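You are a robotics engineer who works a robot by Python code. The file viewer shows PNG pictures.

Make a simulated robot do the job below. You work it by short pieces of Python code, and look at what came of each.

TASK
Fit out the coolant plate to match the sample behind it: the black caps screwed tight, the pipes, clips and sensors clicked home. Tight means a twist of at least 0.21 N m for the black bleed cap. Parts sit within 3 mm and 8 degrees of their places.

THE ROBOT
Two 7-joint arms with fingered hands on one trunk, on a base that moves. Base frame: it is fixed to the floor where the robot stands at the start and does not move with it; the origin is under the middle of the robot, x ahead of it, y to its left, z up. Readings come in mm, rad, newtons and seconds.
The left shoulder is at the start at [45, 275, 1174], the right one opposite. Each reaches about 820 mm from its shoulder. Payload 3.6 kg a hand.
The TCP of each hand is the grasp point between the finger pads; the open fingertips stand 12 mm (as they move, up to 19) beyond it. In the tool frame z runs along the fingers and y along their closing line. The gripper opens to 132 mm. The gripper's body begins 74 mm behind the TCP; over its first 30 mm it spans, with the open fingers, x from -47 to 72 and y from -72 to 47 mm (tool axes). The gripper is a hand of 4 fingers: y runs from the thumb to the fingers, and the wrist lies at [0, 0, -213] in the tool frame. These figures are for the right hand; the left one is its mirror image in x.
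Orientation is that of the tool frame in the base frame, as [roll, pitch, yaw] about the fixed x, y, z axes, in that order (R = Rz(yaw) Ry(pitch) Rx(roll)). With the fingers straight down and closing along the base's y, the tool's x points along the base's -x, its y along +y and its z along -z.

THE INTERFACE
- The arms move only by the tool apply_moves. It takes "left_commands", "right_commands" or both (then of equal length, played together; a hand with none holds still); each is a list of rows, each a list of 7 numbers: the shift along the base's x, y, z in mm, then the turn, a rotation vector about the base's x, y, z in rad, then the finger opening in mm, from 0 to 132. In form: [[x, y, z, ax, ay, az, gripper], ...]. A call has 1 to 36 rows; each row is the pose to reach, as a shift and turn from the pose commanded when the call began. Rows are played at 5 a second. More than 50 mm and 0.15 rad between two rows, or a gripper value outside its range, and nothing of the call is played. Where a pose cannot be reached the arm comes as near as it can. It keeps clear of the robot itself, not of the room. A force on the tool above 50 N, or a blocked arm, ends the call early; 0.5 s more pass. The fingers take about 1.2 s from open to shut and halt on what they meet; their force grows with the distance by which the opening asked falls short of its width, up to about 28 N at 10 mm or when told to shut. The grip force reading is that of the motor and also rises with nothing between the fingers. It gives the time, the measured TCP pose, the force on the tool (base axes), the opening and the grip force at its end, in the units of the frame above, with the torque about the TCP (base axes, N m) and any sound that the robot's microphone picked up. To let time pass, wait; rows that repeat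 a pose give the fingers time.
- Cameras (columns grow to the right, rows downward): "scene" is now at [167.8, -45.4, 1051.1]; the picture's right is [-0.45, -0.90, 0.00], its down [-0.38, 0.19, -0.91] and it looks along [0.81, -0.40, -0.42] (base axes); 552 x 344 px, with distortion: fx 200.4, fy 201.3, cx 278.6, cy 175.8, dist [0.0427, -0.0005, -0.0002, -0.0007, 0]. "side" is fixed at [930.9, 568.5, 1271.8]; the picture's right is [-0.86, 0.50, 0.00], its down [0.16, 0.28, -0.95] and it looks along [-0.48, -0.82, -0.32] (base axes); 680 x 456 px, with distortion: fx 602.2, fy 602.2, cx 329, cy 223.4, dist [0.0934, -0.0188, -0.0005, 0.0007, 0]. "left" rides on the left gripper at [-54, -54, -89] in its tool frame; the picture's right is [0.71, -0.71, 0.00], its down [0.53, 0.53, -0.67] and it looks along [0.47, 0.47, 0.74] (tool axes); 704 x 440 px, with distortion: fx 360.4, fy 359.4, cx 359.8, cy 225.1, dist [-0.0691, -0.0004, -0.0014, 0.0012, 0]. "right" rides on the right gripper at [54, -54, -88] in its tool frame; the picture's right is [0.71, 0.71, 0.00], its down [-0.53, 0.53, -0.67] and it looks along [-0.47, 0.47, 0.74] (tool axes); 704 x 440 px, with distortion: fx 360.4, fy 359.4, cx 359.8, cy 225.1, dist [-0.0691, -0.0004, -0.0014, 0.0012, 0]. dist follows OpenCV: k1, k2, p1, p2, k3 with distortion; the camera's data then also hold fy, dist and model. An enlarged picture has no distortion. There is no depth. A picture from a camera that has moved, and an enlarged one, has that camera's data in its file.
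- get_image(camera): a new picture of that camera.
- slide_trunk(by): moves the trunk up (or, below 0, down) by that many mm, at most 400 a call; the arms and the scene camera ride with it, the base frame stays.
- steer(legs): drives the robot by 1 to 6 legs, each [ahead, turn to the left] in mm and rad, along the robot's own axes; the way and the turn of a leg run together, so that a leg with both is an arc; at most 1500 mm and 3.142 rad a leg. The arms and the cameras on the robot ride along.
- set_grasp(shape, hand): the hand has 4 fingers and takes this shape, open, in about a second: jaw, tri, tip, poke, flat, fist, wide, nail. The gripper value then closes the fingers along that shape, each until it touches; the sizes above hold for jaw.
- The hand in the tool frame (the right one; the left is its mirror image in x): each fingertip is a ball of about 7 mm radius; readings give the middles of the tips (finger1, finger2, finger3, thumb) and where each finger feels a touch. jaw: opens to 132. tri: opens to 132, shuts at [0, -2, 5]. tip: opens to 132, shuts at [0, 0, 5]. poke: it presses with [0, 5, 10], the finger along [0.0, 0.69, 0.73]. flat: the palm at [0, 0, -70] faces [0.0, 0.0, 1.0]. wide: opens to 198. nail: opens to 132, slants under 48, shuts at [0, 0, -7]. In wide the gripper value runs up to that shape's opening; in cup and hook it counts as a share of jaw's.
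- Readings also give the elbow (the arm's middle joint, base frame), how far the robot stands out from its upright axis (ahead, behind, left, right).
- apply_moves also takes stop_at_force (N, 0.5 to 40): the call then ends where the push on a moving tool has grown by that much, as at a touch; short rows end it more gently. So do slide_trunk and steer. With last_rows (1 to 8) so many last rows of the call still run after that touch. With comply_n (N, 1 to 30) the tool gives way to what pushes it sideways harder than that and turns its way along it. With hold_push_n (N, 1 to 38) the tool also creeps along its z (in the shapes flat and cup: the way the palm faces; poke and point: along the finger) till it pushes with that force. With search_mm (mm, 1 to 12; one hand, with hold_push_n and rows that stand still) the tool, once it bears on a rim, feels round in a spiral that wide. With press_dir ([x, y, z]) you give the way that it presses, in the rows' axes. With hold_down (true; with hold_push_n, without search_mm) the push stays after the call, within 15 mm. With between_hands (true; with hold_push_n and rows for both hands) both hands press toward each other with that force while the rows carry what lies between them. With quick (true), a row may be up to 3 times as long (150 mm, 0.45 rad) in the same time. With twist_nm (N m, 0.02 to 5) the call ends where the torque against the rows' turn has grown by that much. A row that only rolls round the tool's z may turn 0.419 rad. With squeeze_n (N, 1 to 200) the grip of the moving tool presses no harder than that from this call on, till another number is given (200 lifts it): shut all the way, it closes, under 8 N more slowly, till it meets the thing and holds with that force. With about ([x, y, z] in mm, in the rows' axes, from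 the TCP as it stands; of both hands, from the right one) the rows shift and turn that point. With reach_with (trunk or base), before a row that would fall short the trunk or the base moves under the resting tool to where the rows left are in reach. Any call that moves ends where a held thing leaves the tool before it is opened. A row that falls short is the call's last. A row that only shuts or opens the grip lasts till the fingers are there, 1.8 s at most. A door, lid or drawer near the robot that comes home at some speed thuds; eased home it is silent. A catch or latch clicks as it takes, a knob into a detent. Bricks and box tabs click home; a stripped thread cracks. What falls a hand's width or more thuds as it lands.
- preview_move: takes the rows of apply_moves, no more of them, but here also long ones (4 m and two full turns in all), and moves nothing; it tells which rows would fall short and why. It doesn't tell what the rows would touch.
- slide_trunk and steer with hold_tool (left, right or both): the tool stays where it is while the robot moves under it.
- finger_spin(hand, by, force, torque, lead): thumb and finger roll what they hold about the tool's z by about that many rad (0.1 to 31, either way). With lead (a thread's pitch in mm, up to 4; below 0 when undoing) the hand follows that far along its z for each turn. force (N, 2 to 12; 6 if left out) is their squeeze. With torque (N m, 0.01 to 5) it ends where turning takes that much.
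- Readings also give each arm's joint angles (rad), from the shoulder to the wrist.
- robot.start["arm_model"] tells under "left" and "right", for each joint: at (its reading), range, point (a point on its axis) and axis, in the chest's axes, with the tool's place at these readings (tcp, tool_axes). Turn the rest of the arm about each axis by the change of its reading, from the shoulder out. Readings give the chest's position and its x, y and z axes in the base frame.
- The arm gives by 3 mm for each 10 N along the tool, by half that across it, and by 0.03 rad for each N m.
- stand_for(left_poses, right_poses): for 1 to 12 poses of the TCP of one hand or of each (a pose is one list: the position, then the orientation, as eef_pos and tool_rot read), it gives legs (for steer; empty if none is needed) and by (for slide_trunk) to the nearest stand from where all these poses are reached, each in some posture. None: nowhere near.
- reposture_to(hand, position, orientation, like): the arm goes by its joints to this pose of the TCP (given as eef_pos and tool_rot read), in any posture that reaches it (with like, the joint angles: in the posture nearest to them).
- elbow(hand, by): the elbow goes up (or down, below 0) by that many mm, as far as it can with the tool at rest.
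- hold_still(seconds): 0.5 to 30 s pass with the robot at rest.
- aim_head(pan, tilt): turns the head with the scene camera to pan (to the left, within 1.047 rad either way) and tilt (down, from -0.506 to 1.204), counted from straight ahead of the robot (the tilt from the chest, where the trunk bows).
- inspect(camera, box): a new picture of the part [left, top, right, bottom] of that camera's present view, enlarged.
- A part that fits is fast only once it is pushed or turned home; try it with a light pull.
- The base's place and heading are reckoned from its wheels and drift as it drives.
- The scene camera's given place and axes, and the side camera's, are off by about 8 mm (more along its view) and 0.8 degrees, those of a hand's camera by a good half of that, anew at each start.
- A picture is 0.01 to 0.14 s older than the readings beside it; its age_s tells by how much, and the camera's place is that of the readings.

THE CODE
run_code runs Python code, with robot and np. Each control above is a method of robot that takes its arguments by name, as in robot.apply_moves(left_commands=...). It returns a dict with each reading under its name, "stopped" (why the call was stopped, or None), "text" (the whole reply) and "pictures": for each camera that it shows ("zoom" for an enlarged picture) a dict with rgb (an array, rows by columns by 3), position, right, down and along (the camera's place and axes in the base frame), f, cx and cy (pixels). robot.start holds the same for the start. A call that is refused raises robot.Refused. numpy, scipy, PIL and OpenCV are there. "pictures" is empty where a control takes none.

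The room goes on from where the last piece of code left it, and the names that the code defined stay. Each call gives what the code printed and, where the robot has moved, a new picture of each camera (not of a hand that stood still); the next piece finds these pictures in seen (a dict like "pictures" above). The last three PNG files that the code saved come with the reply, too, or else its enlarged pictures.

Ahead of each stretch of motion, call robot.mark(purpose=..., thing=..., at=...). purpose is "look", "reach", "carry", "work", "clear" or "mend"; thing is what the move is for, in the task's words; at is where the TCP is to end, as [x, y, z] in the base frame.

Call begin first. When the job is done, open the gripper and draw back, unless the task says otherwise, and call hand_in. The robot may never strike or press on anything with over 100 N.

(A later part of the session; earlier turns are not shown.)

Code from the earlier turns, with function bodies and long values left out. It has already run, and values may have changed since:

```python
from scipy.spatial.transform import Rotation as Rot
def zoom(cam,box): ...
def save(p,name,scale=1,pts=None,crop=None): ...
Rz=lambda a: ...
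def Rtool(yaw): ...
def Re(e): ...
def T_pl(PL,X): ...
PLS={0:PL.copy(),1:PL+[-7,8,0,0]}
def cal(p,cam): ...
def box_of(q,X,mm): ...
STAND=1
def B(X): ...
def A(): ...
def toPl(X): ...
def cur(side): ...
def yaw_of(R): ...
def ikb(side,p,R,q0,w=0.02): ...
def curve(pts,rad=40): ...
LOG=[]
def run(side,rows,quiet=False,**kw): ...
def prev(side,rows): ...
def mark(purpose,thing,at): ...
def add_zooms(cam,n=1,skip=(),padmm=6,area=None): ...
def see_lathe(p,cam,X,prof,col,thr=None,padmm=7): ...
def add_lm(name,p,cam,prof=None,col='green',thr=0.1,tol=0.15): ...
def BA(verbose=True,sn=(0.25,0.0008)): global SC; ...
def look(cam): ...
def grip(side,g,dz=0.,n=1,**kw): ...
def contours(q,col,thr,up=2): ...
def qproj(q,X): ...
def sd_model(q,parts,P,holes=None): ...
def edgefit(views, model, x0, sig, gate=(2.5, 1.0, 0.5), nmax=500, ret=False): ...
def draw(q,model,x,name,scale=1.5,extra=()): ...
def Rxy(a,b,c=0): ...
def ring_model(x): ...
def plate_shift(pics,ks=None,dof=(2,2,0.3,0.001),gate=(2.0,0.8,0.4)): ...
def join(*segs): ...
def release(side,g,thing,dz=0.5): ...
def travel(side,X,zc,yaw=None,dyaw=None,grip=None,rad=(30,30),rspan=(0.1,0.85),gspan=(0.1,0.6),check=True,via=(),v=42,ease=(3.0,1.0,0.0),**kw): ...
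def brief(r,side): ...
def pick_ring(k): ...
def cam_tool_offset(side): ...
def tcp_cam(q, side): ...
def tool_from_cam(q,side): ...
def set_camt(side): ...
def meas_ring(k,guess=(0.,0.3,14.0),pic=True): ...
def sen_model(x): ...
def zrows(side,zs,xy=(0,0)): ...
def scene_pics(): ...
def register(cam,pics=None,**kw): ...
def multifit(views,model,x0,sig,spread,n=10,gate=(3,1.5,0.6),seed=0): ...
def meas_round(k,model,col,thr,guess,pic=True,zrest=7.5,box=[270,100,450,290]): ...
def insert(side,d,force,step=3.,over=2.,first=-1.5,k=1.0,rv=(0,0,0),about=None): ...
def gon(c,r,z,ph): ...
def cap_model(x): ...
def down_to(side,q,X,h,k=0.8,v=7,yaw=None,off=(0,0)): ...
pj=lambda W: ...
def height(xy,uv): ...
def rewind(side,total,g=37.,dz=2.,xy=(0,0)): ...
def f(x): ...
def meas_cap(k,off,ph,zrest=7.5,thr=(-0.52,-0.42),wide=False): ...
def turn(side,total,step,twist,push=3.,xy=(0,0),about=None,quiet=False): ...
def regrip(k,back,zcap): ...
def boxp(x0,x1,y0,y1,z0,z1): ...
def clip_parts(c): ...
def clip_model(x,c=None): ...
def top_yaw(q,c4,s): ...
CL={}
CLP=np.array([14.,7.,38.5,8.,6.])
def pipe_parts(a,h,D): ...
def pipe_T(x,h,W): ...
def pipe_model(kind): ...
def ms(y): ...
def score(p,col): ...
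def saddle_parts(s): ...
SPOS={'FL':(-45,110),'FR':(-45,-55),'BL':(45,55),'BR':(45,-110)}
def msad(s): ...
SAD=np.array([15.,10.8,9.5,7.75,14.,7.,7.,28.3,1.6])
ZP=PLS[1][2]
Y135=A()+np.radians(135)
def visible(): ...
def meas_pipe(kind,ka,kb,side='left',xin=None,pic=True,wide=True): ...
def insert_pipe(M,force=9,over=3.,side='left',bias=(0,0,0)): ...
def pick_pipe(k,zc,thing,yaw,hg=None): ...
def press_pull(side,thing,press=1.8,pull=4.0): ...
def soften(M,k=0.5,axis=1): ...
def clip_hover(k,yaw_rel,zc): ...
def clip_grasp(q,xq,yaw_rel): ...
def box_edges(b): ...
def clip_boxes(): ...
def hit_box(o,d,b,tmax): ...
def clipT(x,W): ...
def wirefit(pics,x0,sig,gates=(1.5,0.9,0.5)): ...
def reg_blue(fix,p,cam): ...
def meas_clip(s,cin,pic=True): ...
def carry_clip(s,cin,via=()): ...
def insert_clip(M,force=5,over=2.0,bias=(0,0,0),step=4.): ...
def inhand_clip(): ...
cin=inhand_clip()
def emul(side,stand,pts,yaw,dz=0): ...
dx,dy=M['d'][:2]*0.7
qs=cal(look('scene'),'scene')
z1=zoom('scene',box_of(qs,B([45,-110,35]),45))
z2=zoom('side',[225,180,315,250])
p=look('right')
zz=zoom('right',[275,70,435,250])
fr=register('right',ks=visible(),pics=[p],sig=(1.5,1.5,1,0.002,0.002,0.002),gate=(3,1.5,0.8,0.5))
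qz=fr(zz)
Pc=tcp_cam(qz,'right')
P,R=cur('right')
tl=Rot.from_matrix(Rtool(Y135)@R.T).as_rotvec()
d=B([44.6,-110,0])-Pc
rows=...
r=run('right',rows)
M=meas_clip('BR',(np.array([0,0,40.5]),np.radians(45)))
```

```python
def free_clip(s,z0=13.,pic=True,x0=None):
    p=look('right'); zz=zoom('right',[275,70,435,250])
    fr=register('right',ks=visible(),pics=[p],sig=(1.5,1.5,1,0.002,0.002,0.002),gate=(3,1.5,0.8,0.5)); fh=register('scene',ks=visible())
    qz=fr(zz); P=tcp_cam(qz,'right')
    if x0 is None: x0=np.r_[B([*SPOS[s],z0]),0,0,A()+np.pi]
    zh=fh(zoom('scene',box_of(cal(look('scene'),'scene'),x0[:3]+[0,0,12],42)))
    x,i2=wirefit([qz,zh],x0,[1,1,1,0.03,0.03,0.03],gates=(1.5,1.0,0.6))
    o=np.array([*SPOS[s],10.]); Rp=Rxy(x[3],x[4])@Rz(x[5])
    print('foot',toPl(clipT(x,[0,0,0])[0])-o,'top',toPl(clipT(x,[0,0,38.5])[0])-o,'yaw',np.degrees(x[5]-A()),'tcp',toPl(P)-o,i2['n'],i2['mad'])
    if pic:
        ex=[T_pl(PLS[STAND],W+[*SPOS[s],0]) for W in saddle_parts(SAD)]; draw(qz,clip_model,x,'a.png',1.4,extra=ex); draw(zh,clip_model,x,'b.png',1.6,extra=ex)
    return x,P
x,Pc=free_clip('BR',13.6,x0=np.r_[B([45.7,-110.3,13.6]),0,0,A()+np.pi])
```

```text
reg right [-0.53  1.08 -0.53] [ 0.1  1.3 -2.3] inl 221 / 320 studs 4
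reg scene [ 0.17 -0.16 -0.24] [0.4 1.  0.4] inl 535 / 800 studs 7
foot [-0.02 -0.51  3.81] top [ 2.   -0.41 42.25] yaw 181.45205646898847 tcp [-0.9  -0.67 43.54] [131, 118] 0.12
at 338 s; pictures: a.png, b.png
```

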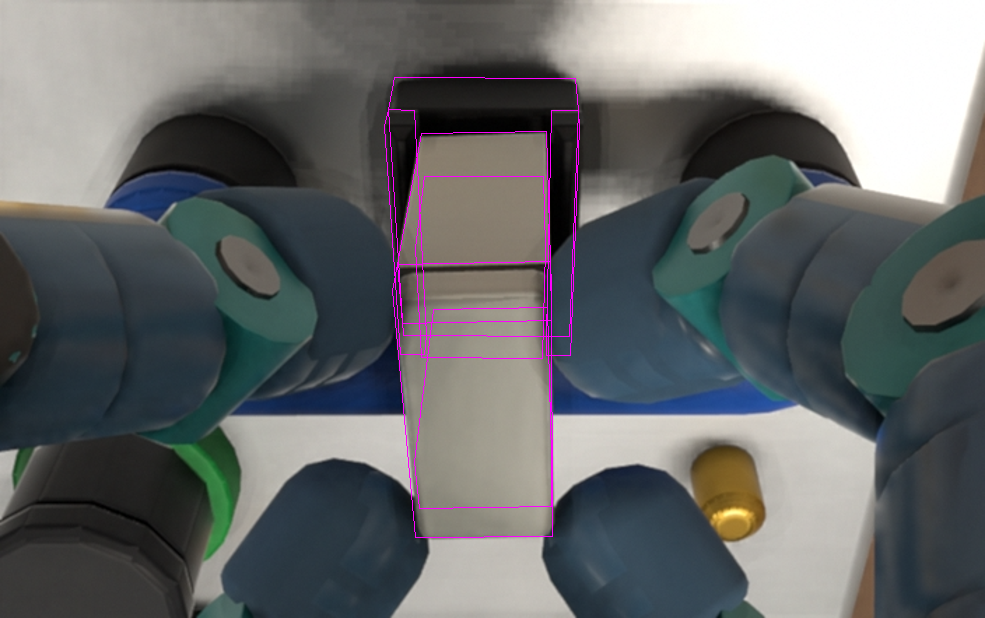

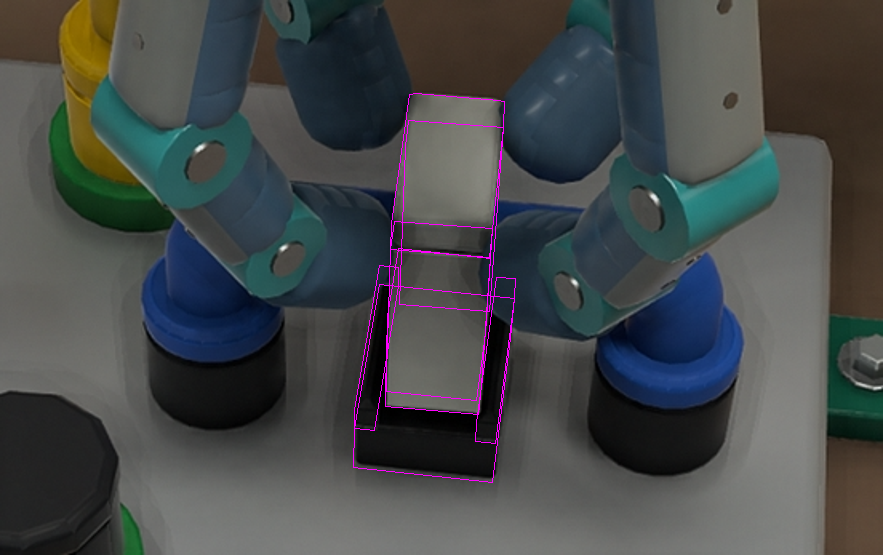

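```python
def boost(p,g=0.55):
    a=(np.clip(p['rgb']/255.,0,1)**g*255).astype(np.uint8); q=dict(p); q['rgb']=a; return q
z1=zoom('right',[315,82,395,142]); save(boost(z1),'a.png',1.3)
qs=cal(look('scene'),'scene'); z2=zoom('scene',box_of(qs,B([35,-110,15]),18)); save(boost(z2),'b.png',1.5)
z3=zoom('side',[252,200,282,236]); save(boost(z3),'c.png',1.5); print(CLP)
```

```text
[14.   7.  38.5  8.   6. ]
at 338 s; pictures: a.png, b.png, c.png
```

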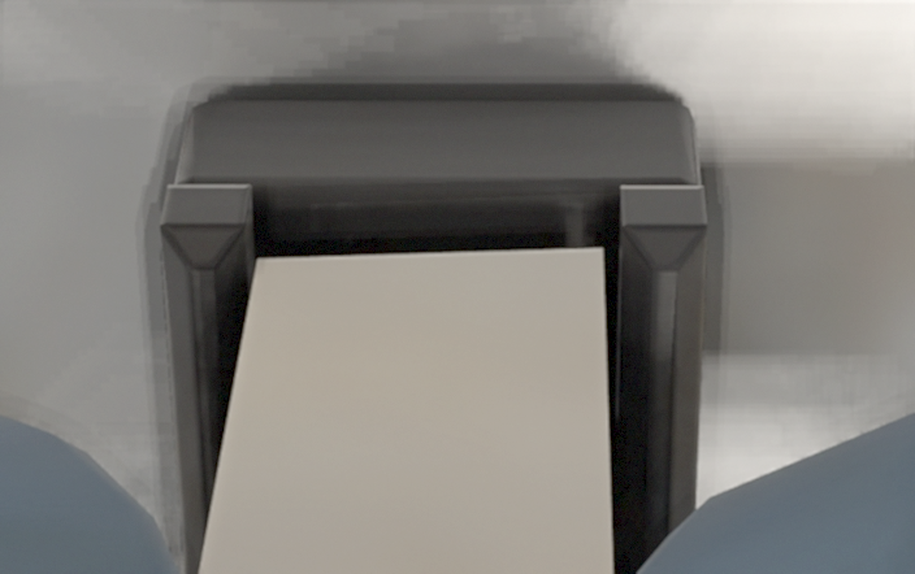

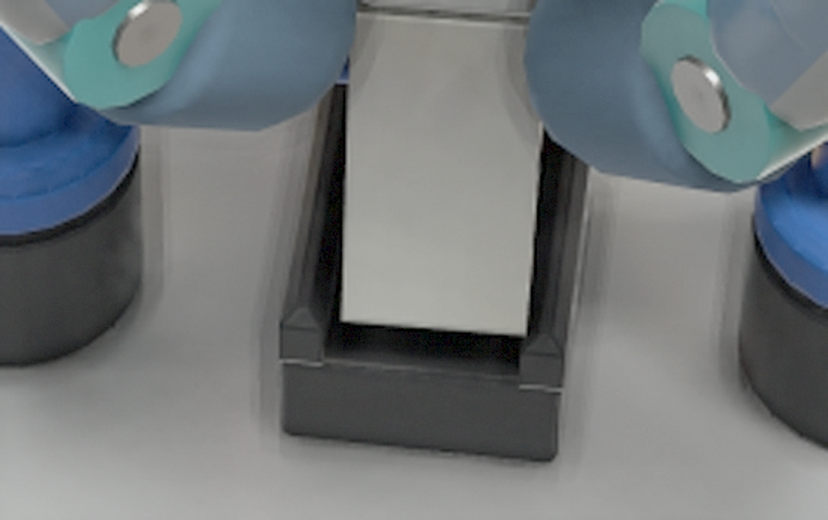

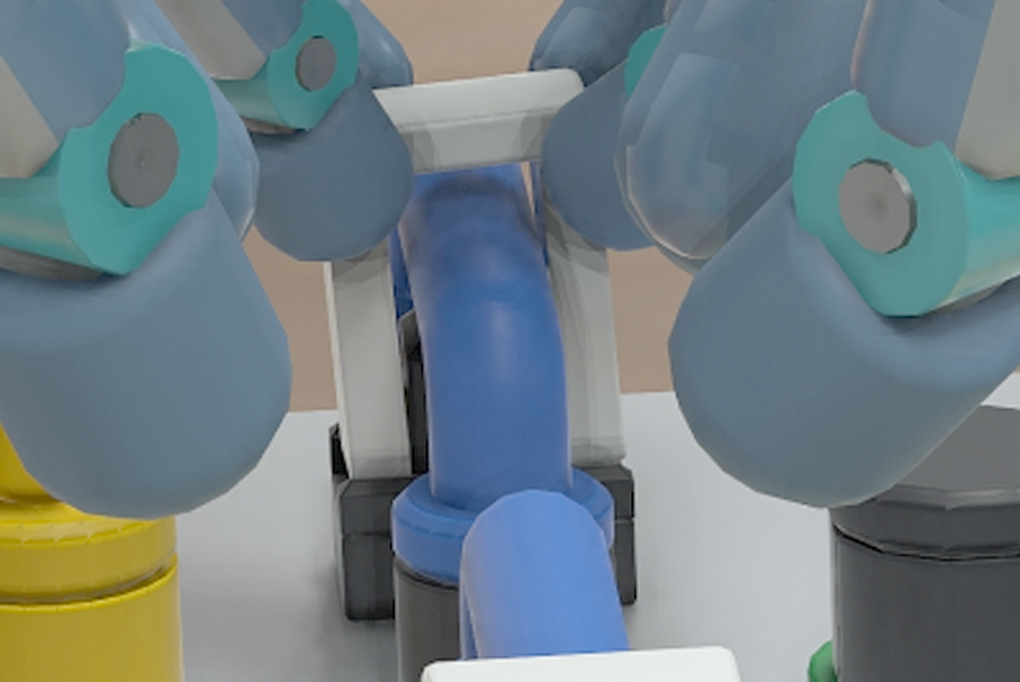

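```python
P,R=cur('right'); Tt=clipT(x,[0,0,40.6])[0]; d=Tt-Pc
Rc_=Rxy(x[3],x[4])@Rz(x[5]-(A()+np.pi)); Rt=Rc_@Rtool(Y135); rv=Rot.from_matrix(Rt@R.T).as_rotvec()*0.85; print(Rz(-A())@d,Rz(-A())@rv)
mark('mend','white clip',P+d)
rows=[[float(v) for v in np.r_[d*k,rv*k,36]] for k in (0.5,1,1)]
r=run('right',rows)
x,Pc=free_clip('BR',x0=x)
```

```text
[3.01 0.27 0.81] [-0.    0.04  0.02]
t=339.0 right pl=[  46.67 -111.72   55.34] yaw=136.16 tilt=[ 9.3 43.7] F=[-1.3, -0.1, 0.6] M=[-0.02, 0.0, -0.02] w=34.7 gf=0.1
   tips=[[17.7, -0.6, 2.8], [0.1, 18.9, 2.3], [-18.6, 0.3, 3.2], [0.5, -19.8, 2.8]] q=[1.121, 0.525, -1.405, 1.648, -1.899, 1.363, 0.901] stop=None ['right_touch: [[12.9, -3.6, 1.3], -, [-13.7, 3.8, 2.2], -]']
reg right [0.71 0.58 0.  ] [ 0.4  0.4 -2.6] inl 219 / 320 studs 4
reg scene [ 0.22 -0.13 -0.31] [0.4 1.  0.3] inl 531 / 800 studs 7
foot [-0.15 -0.53  4.62] top [ 1.88 -0.37 43.07] yaw 182.53390889293647 tcp [ 1.32 -0.7  45.51] [132, 130] 0.128
at 339 s; pictures: scene, side, a.png, b.png
```

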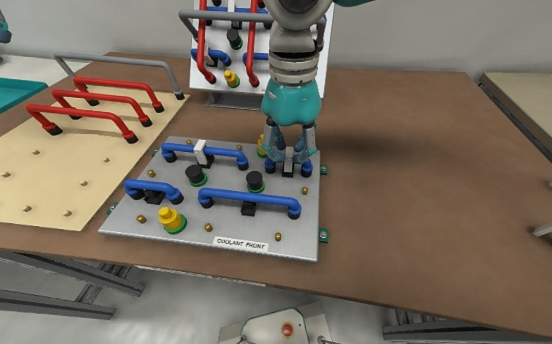

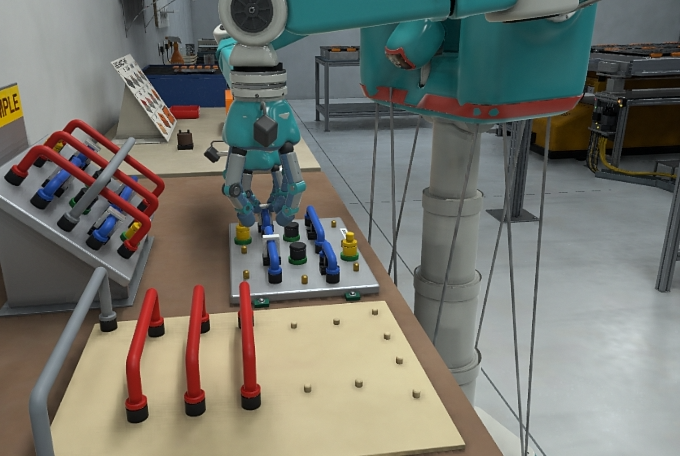

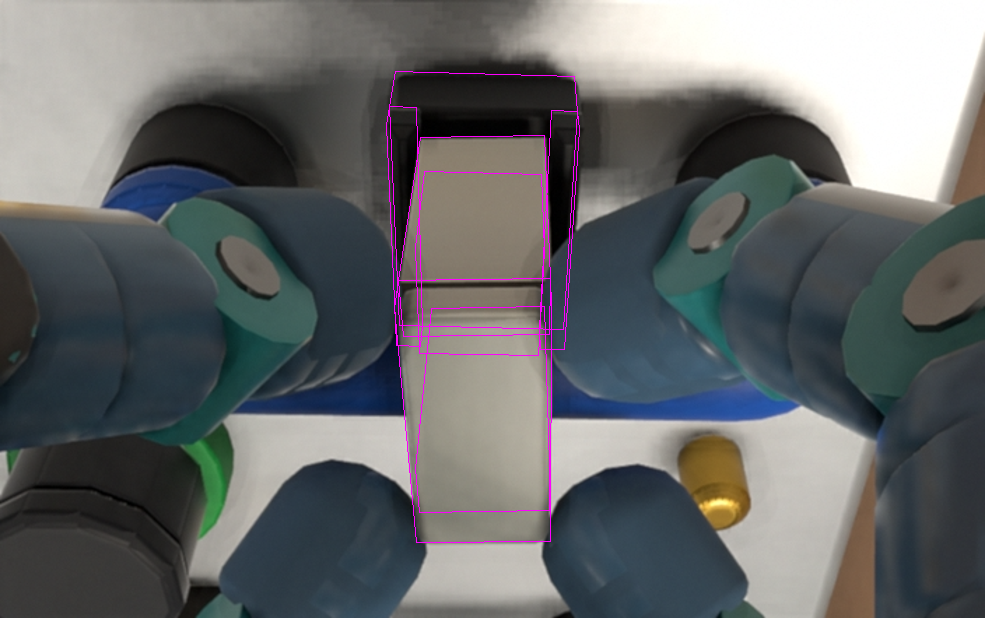

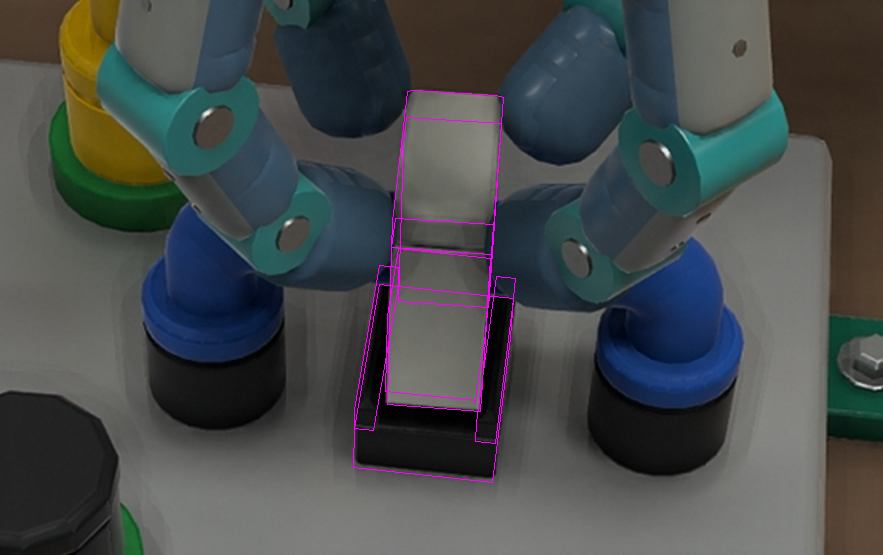

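```python
r=run('right',[[0,0,-0.2,0,0,0,0.]]*2,squeeze_n=14)
cin=inhand_clip(); M=meas_clip('BR',cin); print(Rz(-A())@M['d'])
```

```text
t=339.9 right pl=[  46.65 -111.41   55.04] yaw=136.10 tilt=[10.3 44.1] F=[0.7, 0.0, 1.1] M=[0.03, 0.0, 0.02] w=22.1 gf=10.2
   tips=[[23.9, 0.2, 5.3], [0.2, 16.3, 5.7], [-24.6, 0.0, 4.8], [-0.3, -16.9, 5.8]] q=[1.121, 0.524, -1.405, 1.648, -1.901, 1.361, 0.901] stop=None ['right_touch: [-, [-2.8, 12.3, 6.1], -, [3.1, -12.0, 5.8]]']
in hand [ 1.76 -0.91 39.5 ] [-0.   -0.01] 44.69241210012973 0.132
reg right [0.67 0.5  0.01] [ 0.7  0.4 -2.3] inl 220 / 320 studs 4
reg scene [ 0.31 -0.1  -0.31] [0.4 1.1 0.4] inl 555 / 800 studs 7
by tool [ 1.65 -1.07  5.7 ] hand [ 1.54 -0.59  5.86] both [ 1.38 -0.17  5.35] rv(plate) [-1.4 -4.3 48. ] [105, 88] 0.061
[-1.38  0.17 -5.35]
at 340 s; pictures: scene, right, side, a.png, b.png
```

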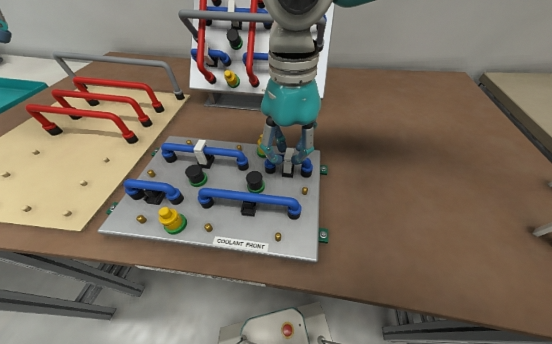

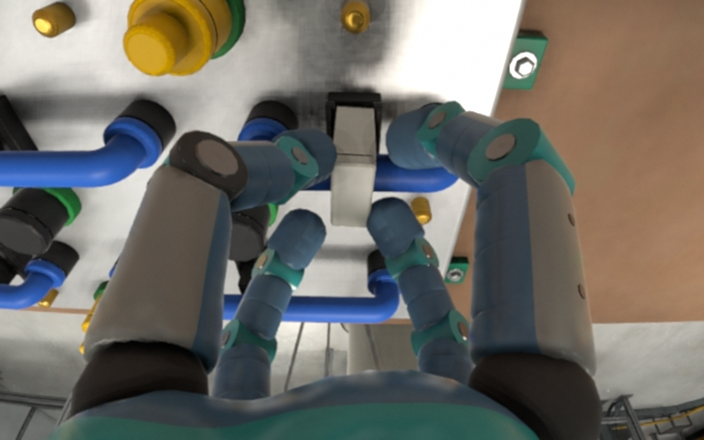

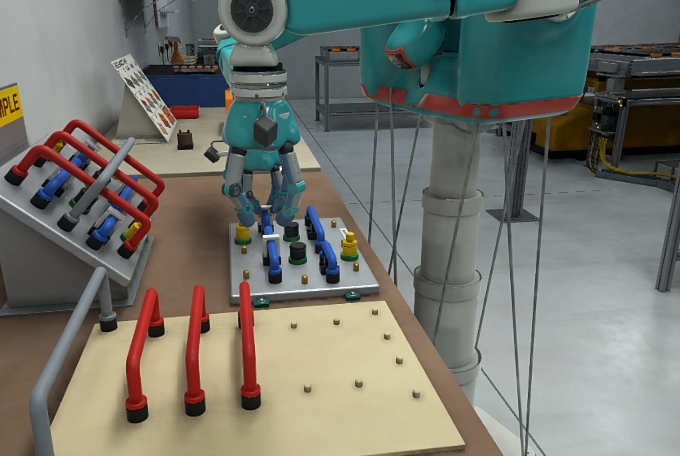

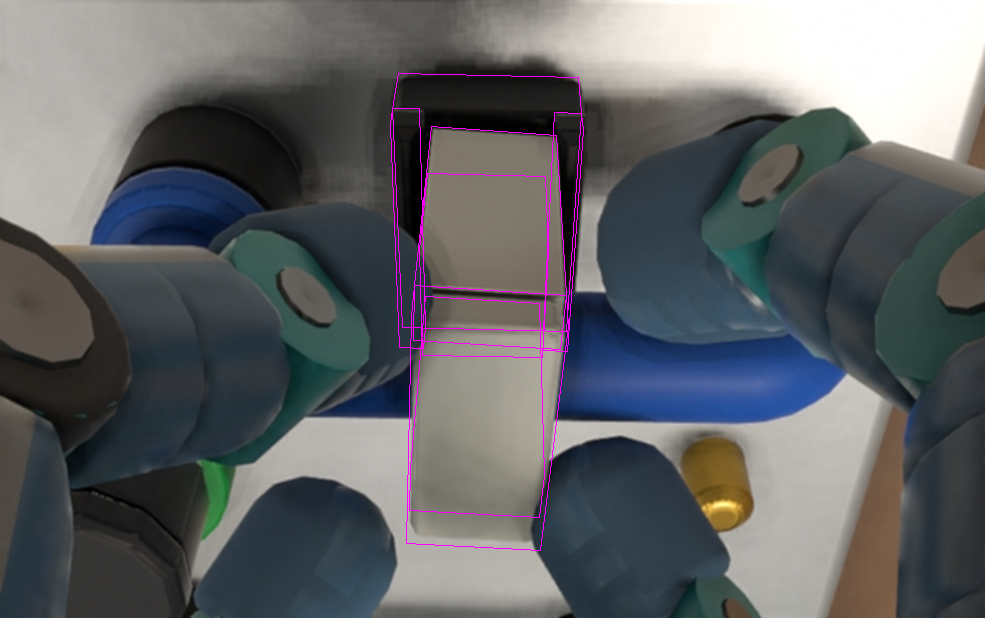

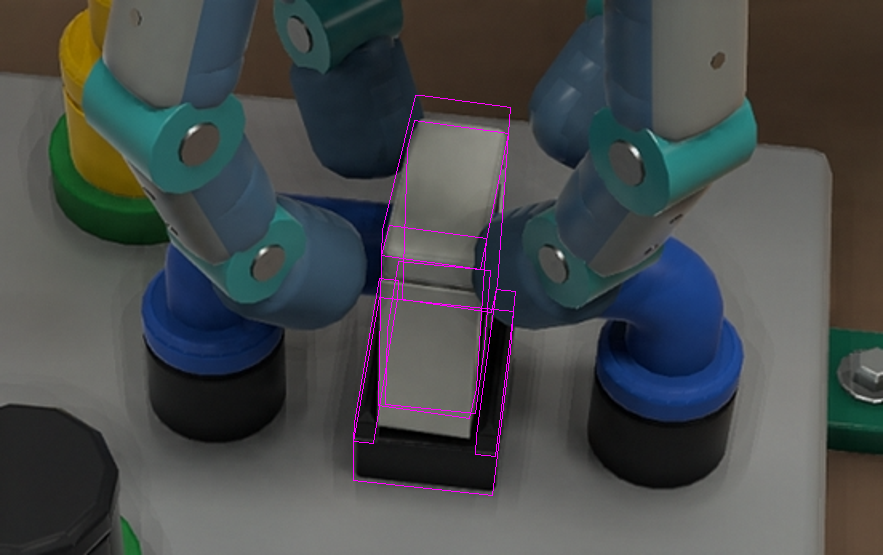

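```python
print(r['text'])
x,Pc=free_clip('BR',x0=np.r_[B([45,-110.3,11.8]),0,0,A()+np.pi-0.045])
z3=zoom('side',[252,200,282,236]); save(boost(z3),'c.png',1.5)
```

```text
t: 339.9
left_eef_pos: [648.3, -34.5, 1056.0]
left_tool_rot: [-3.14, 0.001, -1.149]
left_contact_force: [-0.1, 0.1, -1.1]
left_moment: [-0.02, 0.02, 0.0]
left_width: 38.5
left_finger_force: 0.1
left_shape: jaw
left_fingertips: [[-26.4, 0.6, 5.5], [-0.3, 25.6, 5.1], [26.6, 0.6, 5.4], [-0.5, -26.4, 5.2]]
left_joint angles: [1.306, 0.895, -1.288, 1.138, -1.566, 1.45, 0.932]
left_elbow: [380.8, 81.3, 1303.9]
right_eef_pos: [463.8, -452.2, 920.7]
right_tool_rot: [3.106, 0.028, -1.134]
right_contact_force: [0.7, 0.0, 1.1]
right_moment: [0.03, 0.0, 0.02]
right_width: 22.1
right_finger_force: 10.2
right_shape: jaw
right_fingertips: [[23.9, 0.2, 5.3], [0.2, 16.3, 5.7], [-24.6, 0.0, 4.8], [-0.3, -16.9, 5.8]]
right_touch: [-, [-2.8, 12.3, 6.1], -, [3.1, -12.0, 5.8]]
right_joint angles: [1.121, 0.524, -1.405, 1.648, -1.901, 1.361, 0.901]
right_elbow: [386.0, -721.4, 1202.0]
right joints allow a turn about the tool's z of: [2.618, -3.84]
trunk travel left (down, up): [-583.0, 93.0]
robot x, y, heading: [66.5, -359.1, -0.015]
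stands out: [632.0, 250.0, 508.0, 419.0]
chest position: [72.2, -357.7, 1305.8]
chest axes: [[0.9999, -0.0146, -0.0031], [0.0146, 0.9999, 0.0], [0.0031, 0.0, 1.0]]
head pan, tilt: [-0.201, 0.901]
reg right [0.69 0.48 0.05] [ 0.8  0.4 -2.2] inl 217 / 320 studs 4
reg scene [ 0.34 -0.13 -0.35] [0.5 1.1 0.4] inl 562 / 800 studs 7
foot [-0.05 -0.3   2.23] top [-0.29 -0.18 40.73] yaw 176.96837516332903 tcp [ 1.35 -0.27 45.2 ] [122, 128] 0.095
at 340 s; pictures: a.png, b.png, c.png
```

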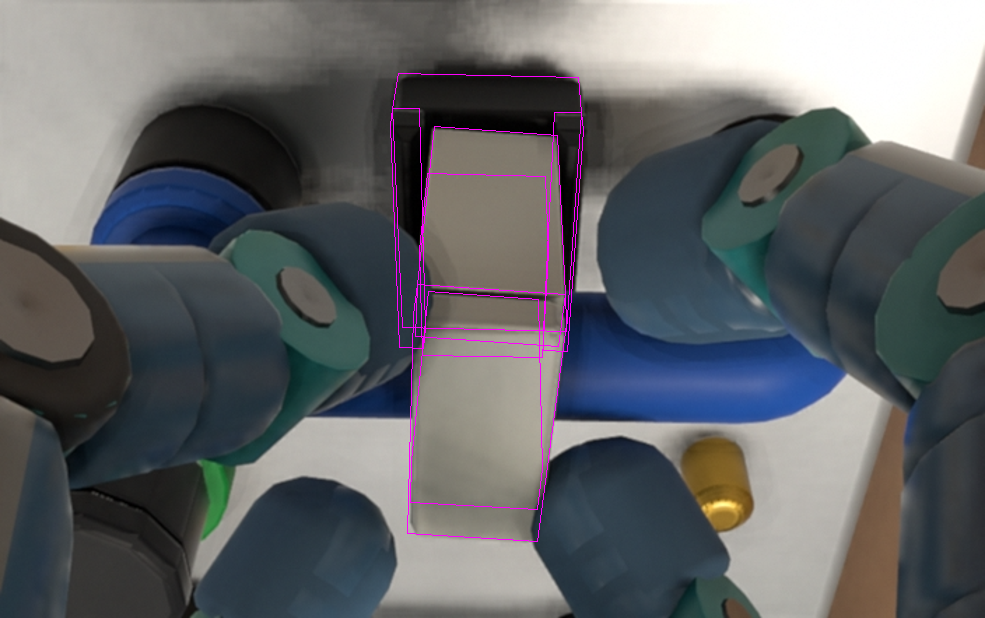

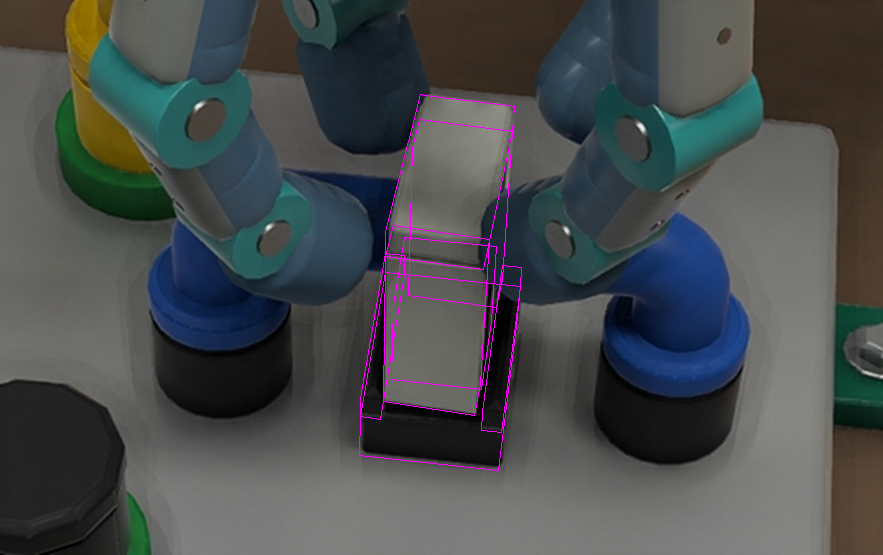

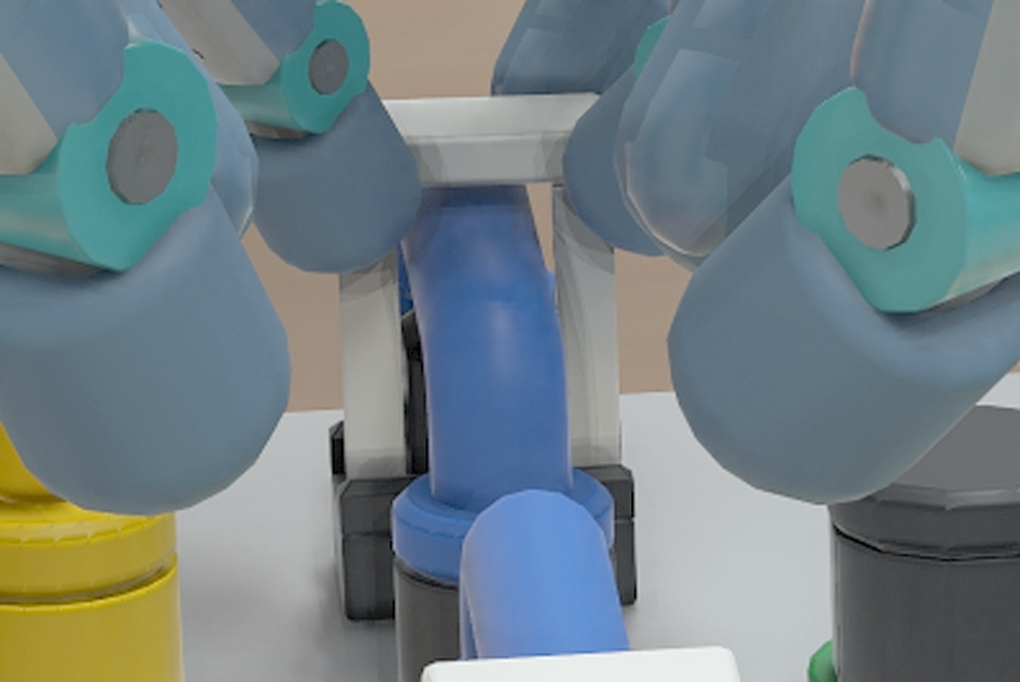

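```python
mark('work','white clip',cur('right')[0]-[0,0,1.5])
ab=[float(v) for v in clipT(x,[0,0,38.5])[0]-Pc]
rows=[[0,0,0,0,0,0.025,0.],[0,0,-0.5,0,0,0.05,0.]]+[[0,0,z_,0,0,0.05,0.] for z_ in (-2,-3.5,-5)]
r=run('right',rows,stop_at_force=8,about=ab)
x,Pc=free_clip('BR',x0=np.r_[B([45,-110.2,11.6]),0,0,A()+np.pi])
```

```text
t=341.6 right pl=[  45.89 -110.52   52.44] yaw=139.09 tilt=[ 8.3 48.2] F=[-2.5, -1.3, 2.7] M=[-0.03, 0.06, -0.03] w=25.1 gf=13.6
   tips=[[15.9, -0.1, 2.3], [0.7, 14.5, 3.7], [-17.2, -0.2, 3.4], [0.1, -15.6, 4.0]] q=[1.124, 0.518, -1.412, 1.635, -1.894, 1.358, 0.846] stop=stopped in row 5 (right hand): the force on the tool changed by as much as was asked; the commanded pose now l ['right_touch: [[13.8, -2.8, 2.2], [-1.7, 11.7, 6.2], [-14.6, 3.1, 3.3], [2.1, -12.3, 4.3]]']
reg right [-0.43 -1.7  -0.44] [-0.5  1.2 -2.7] inl 223 / 320 studs 4
reg scene [ 0.31 -0.21 -0.23] [0.5 1.4 0.4] inl 535 / 800 studs 7
foot [-0.17  0.    2.3 ] top [ 0.07  0.63 40.8 ] yaw 179.53173673091138 tcp [ 1.29  0.25 43.49] [96, 103] 0.086
at 342 s; pictures: scene, right, side, a.png, b.png
```

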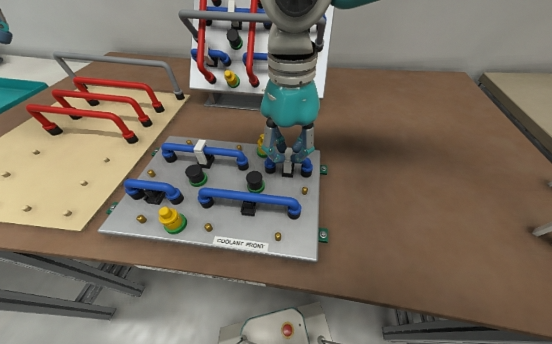

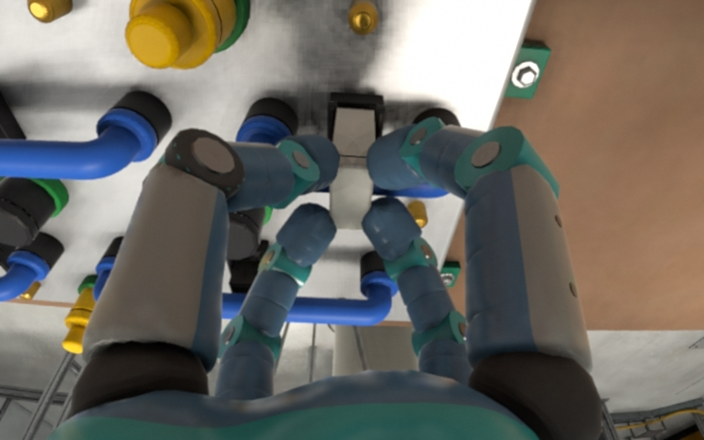

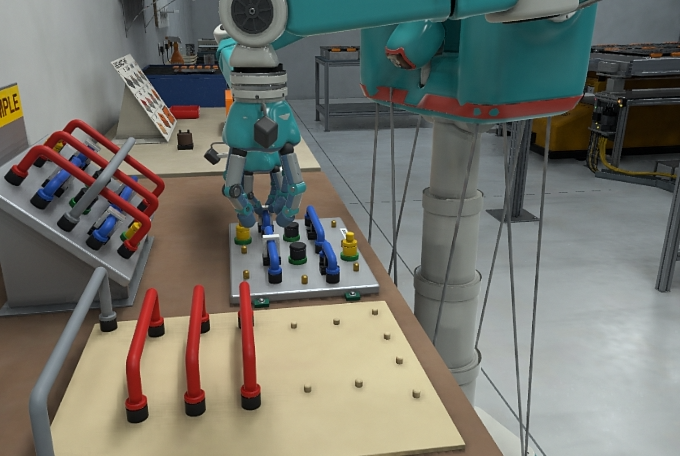

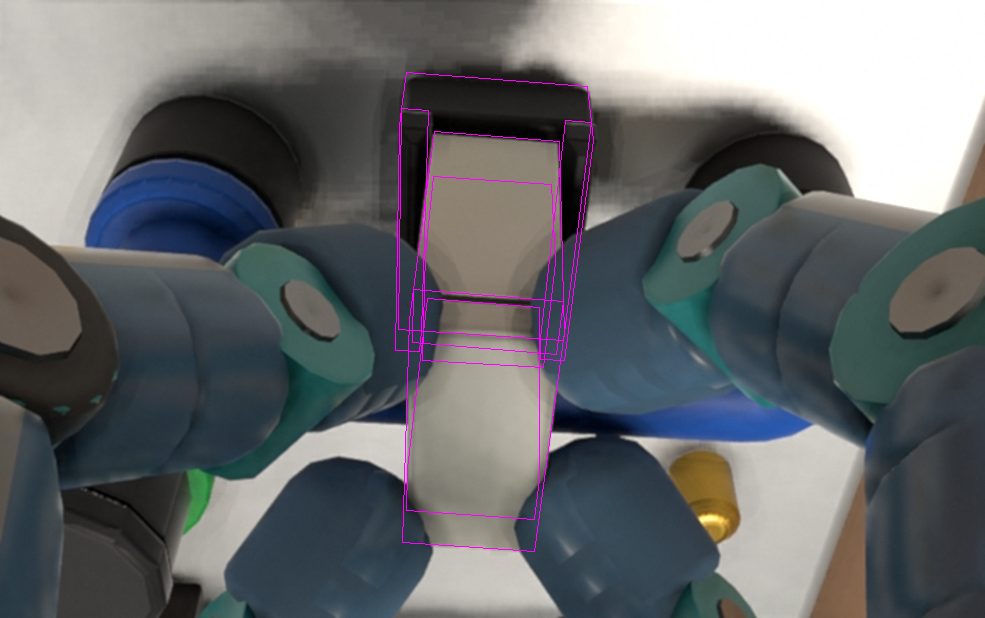

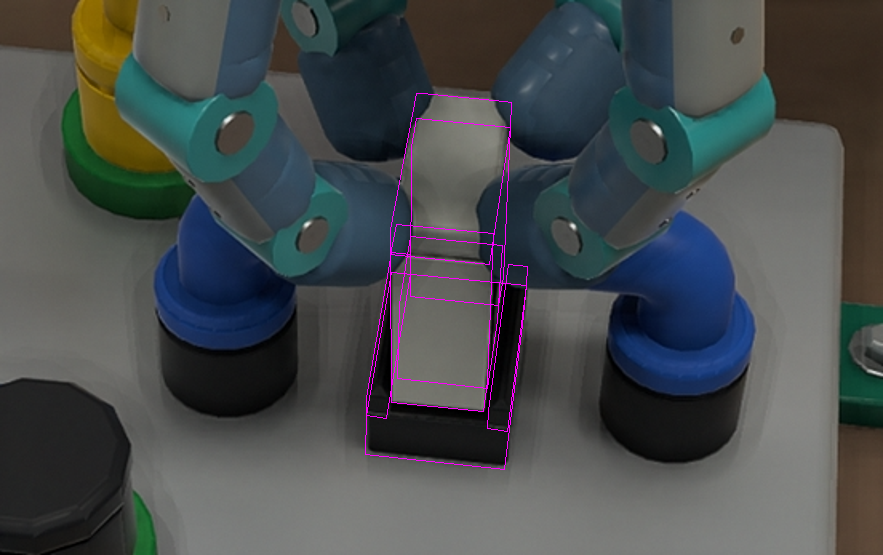

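```python
P,R=cur('right'); mark('mend','white clip',B([45,-110,66]))
r=run('right',[[0,0,0.8,0,0,0,44.]]*2,quiet=True); brief(r,'right')
d=B([45,-110,67])-Pc; d[2]-=0.8; rv=Rot.from_matrix(Rtool(Y135)@R.T).as_rotvec()
rows=[[float(v) for v in np.r_[d*[k,k,kz],rv*k,g]] for k,kz,g in ((0.2,0.45,44),(0.7,0.9,44),(1,1,30),(1,1,2),(1,1,2))]
r=run('right',rows)
x,Pc=free_clip('BR',x0=np.r_[B([45,-110.,12.2]),0,0,A()+np.pi])
```

```text
t=342.9 right pl=[  48.34 -109.37   52.74] yaw=139.09 tilt=[ 8.8 47.3] F=[0.4, 0.1, 0.3] M=[-0.03, -0.01, -0.02] w=45.3 gf=0.1
   tips=[[27.9, 0.1, 5.6], [-0.5, 27.9, 5.1], [-27.2, 0.1, 4.1], [0.5, -27.8, 4.8]] q=[1.124, 0.522, -1.41, 1.637, -1.894, 1.358, 0.846] stop=None []
t=345.7 right pl=[  45.34 -111.06   67.84] yaw=135.13 tilt=[-1.3 -4.5] F=[-0.9, 0.2, -0.4] M=[0.0, 0.0, 0.02] w=0.1 gf=14.1
   tips=[[6.7, -0.7, 6.9], [0.3, 5.1, 6.1], [-7.7, 0.1, 6.6], [0.7, -5.0, 6.4]] q=[1.138, 0.539, -1.405, 1.714, -1.941, 1.382, 0.981] stop=None ['right_mean force: [-0.26, 0.14, 0.2]']
reg right [-0.57  0.65 -0.61] [-0.6 -0.  -2.4] inl 176 / 240 studs 3
reg scene [ 0.3  -0.18 -0.26] [0.5 1.1 0.4] inl 545 / 800 studs 7
foot [ 0.29 -0.13  2.46] top [ 0.25  0.08 40.96] yaw 179.7347537629439 tcp [ 0.47 -0.81 58.  ] [103, 86] 0.088
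at 346 s; pictures: scene, right, side, a.png, b.png
```

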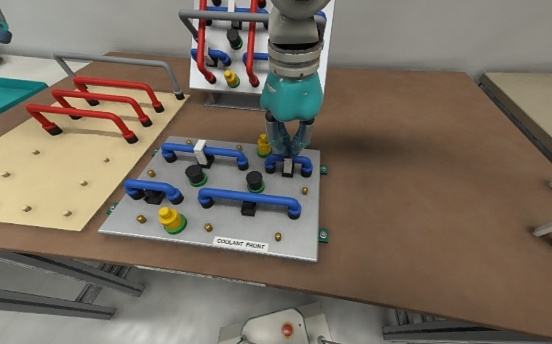

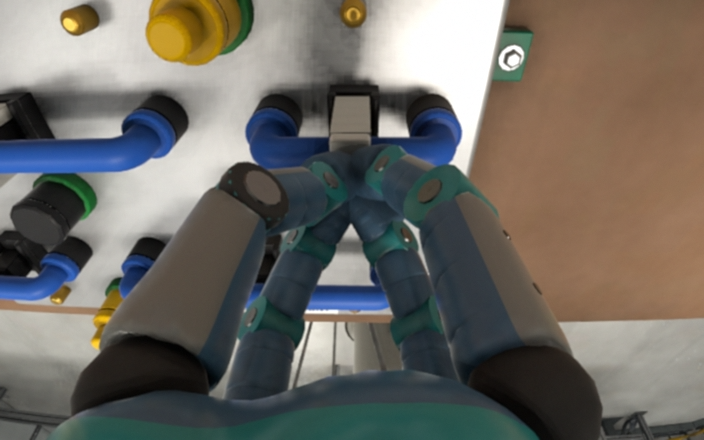

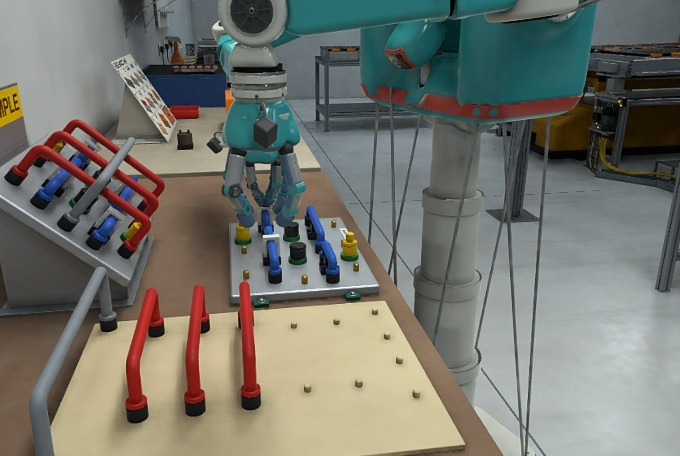

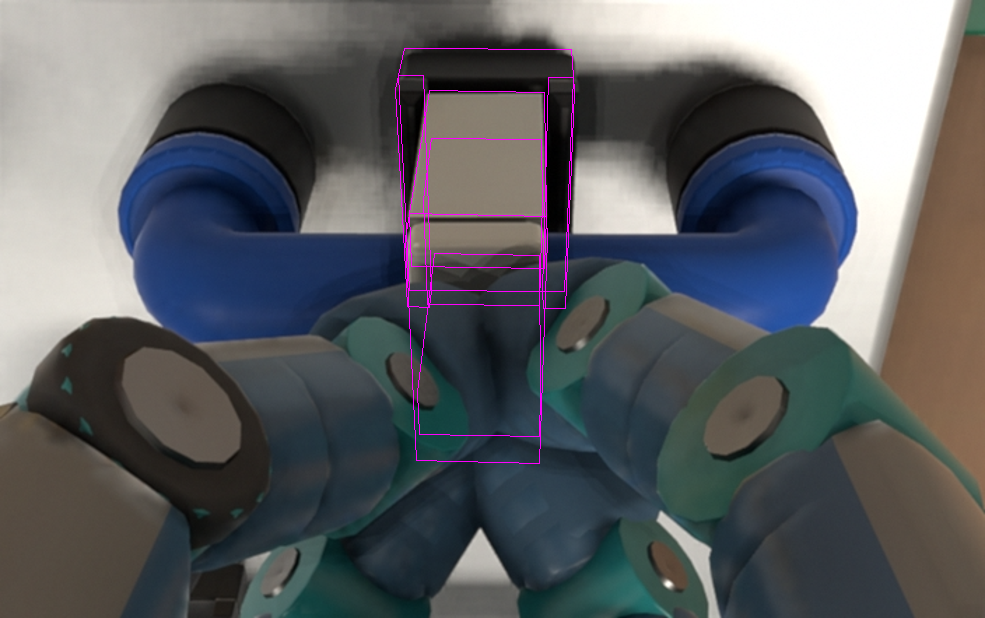

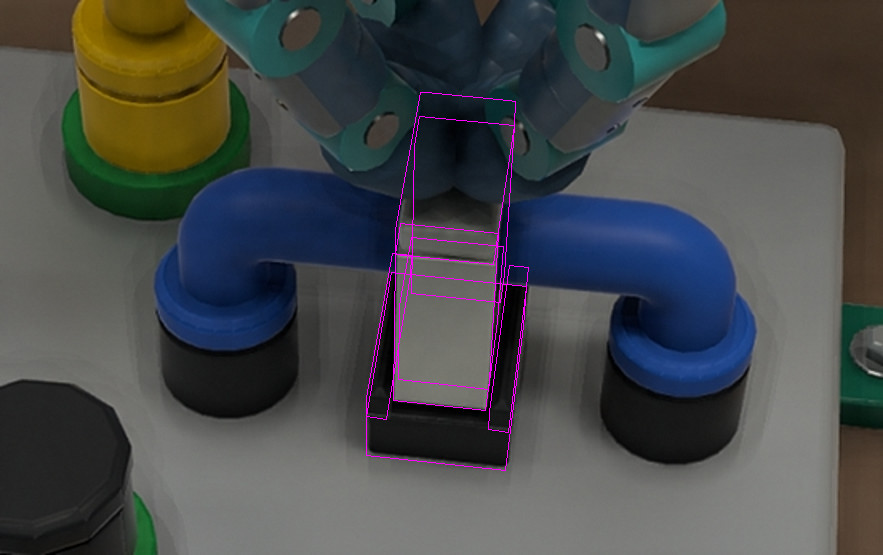

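```python
mark('work','white clip',B([45,-110,62])); d=Rz(A())@[-0.3,0.7,0]
r=run('right',zrows('right',[-2,-4,-6,-8,-9.5],xy=d[:2]),stop_at_force=9)
x,Pc=free_clip('BR',x0=np.r_[B([45,-110.,11.7]),0,0,A()+np.pi])
```

```text
t=347.1 right pl=[  46.82 -110.17   65.44] yaw=135.07 tilt=[-2.3 -7.1] F=[-0.5, -1.3, 3.7] M=[-0.03, -0.02, -0.02] w=0.1 gf=14.1
   tips=[[6.4, 0.1, 6.9], [0.3, 5.1, 6.1], [-7.7, 0.1, 6.6], [0.7, -5.0, 6.4]] q=[1.136, 0.534, -1.408, 1.702, -1.946, 1.379, 0.977] stop=stopped in row 4 (right hand): the force on the tool changed by as much as was asked; the commanded pose now l ['heard: snap']
reg right [-0.4  -0.17  0.19] [-0.1  0.1 -2.5] inl 155 / 240 studs 3
reg scene [ 0.22 -0.19 -0.36] [0.6 1.1 0.4] inl 537 / 800 studs 7
foot [ 0.13 -0.34  1.42] top [ 0.01 -0.18 39.92] yaw 179.8842228749603 tcp [ 1.12  0.37 55.16] [102, 90] 0.076
at 347 s; pictures: scene, side, a.png, b.png
```

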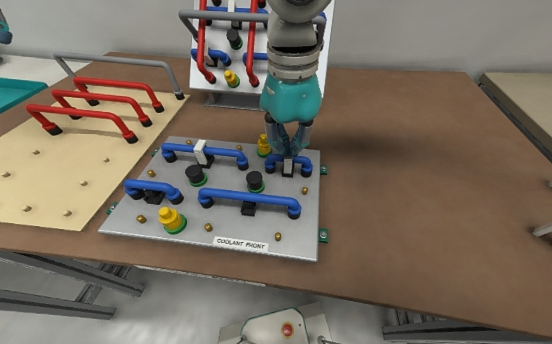

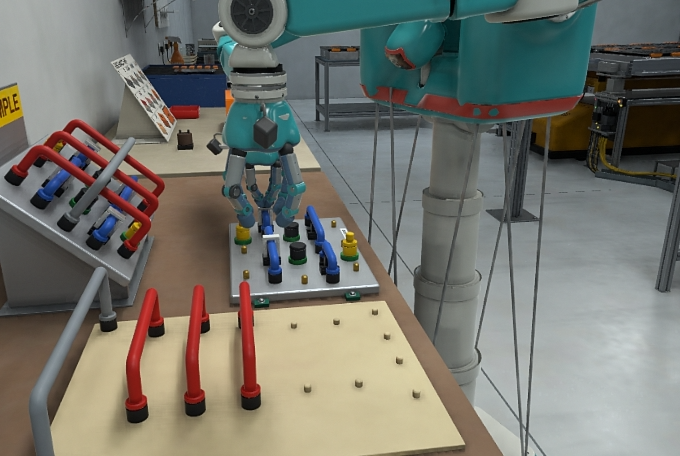

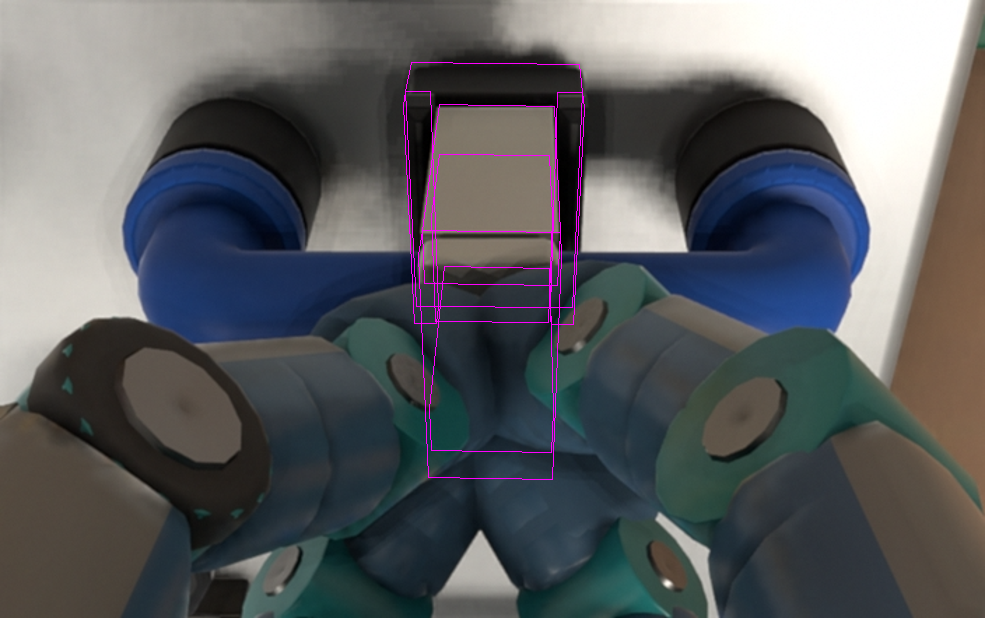

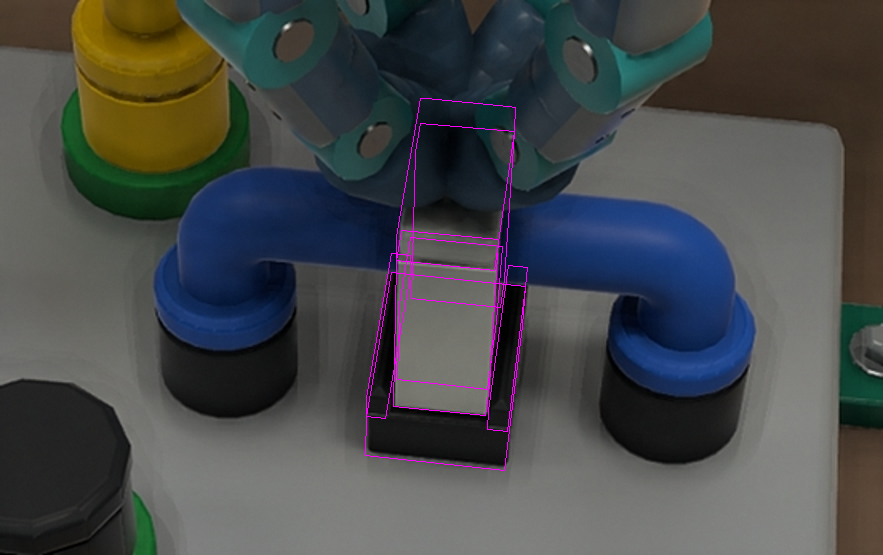

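```python
print(np.degrees(CL['clip_c'][5]-A())-45, toPl(CL['clip_c'][:3]))
q,xq=clip_hover('clip_c',-45,ZP+84)
def seat_check(s,z0=11.6,name='b.png'):
    fh=register('scene',ks=visible()); x0=np.r_[B([*SPOS[s],z0]),0,0,A()+np.pi]
    zh=fh(zoom('scene',box_of(cal(look('scene'),'scene'),x0[:3]+[0,0,12],42)))
    x,i2=wirefit([zh],x0,[0.15,0.15,1.5,0.005,0.005,0.02],gates=(1.5,1.0,0.6)); print(s,'foot',toPl(clipT(x,[0,0,0])[0])-[*SPOS[s],10],i2['mad'])
    if name: draw(zh,clip_model,x,name,1.4)
seat_check('BR'); seat_check('BL',name=None)
```

```text
145.83883803272178 [  80.89 -591.39  -15.85]
t=351.1 right pl=[  78.61 -590.74   41.34] yaw=145.38 tilt=[ 2.5 -0.2] F=[0.1, 0.4, 0.5] M=[0.04, 0.02, 0.0] w=41.1 gf=0.2
   tips=[[27.1, -0.6, 4.6], [-0.5, 27.2, 5.3], [-26.8, 0.5, 4.7], [0.1, -27.7, 4.6]] q=[0.646, 1.717, -1.492, 1.883, -1.669, 0.691, -0.246] stop=None []
clip [  78.84 -590.3   -15.71] 189.95 was [  80.89 -591.39  -15.96] 190.84 0.061 [500]
reg scene [ 0.32 -0.16 -0.33] [0.5 1.3 0.5] inl 544 / 800 studs 7
BR foot [-0.01 -0.36  1.35] 0.097
reg scene [ 0.31 -0.14 -0.28] [0.4 1.3 0.4] inl 544 / 800 studs 7
BL foot [ 0.14 -0.26  1.15] 0.132
at 351 s; pictures: scene, right, side, a.png, b.png
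```

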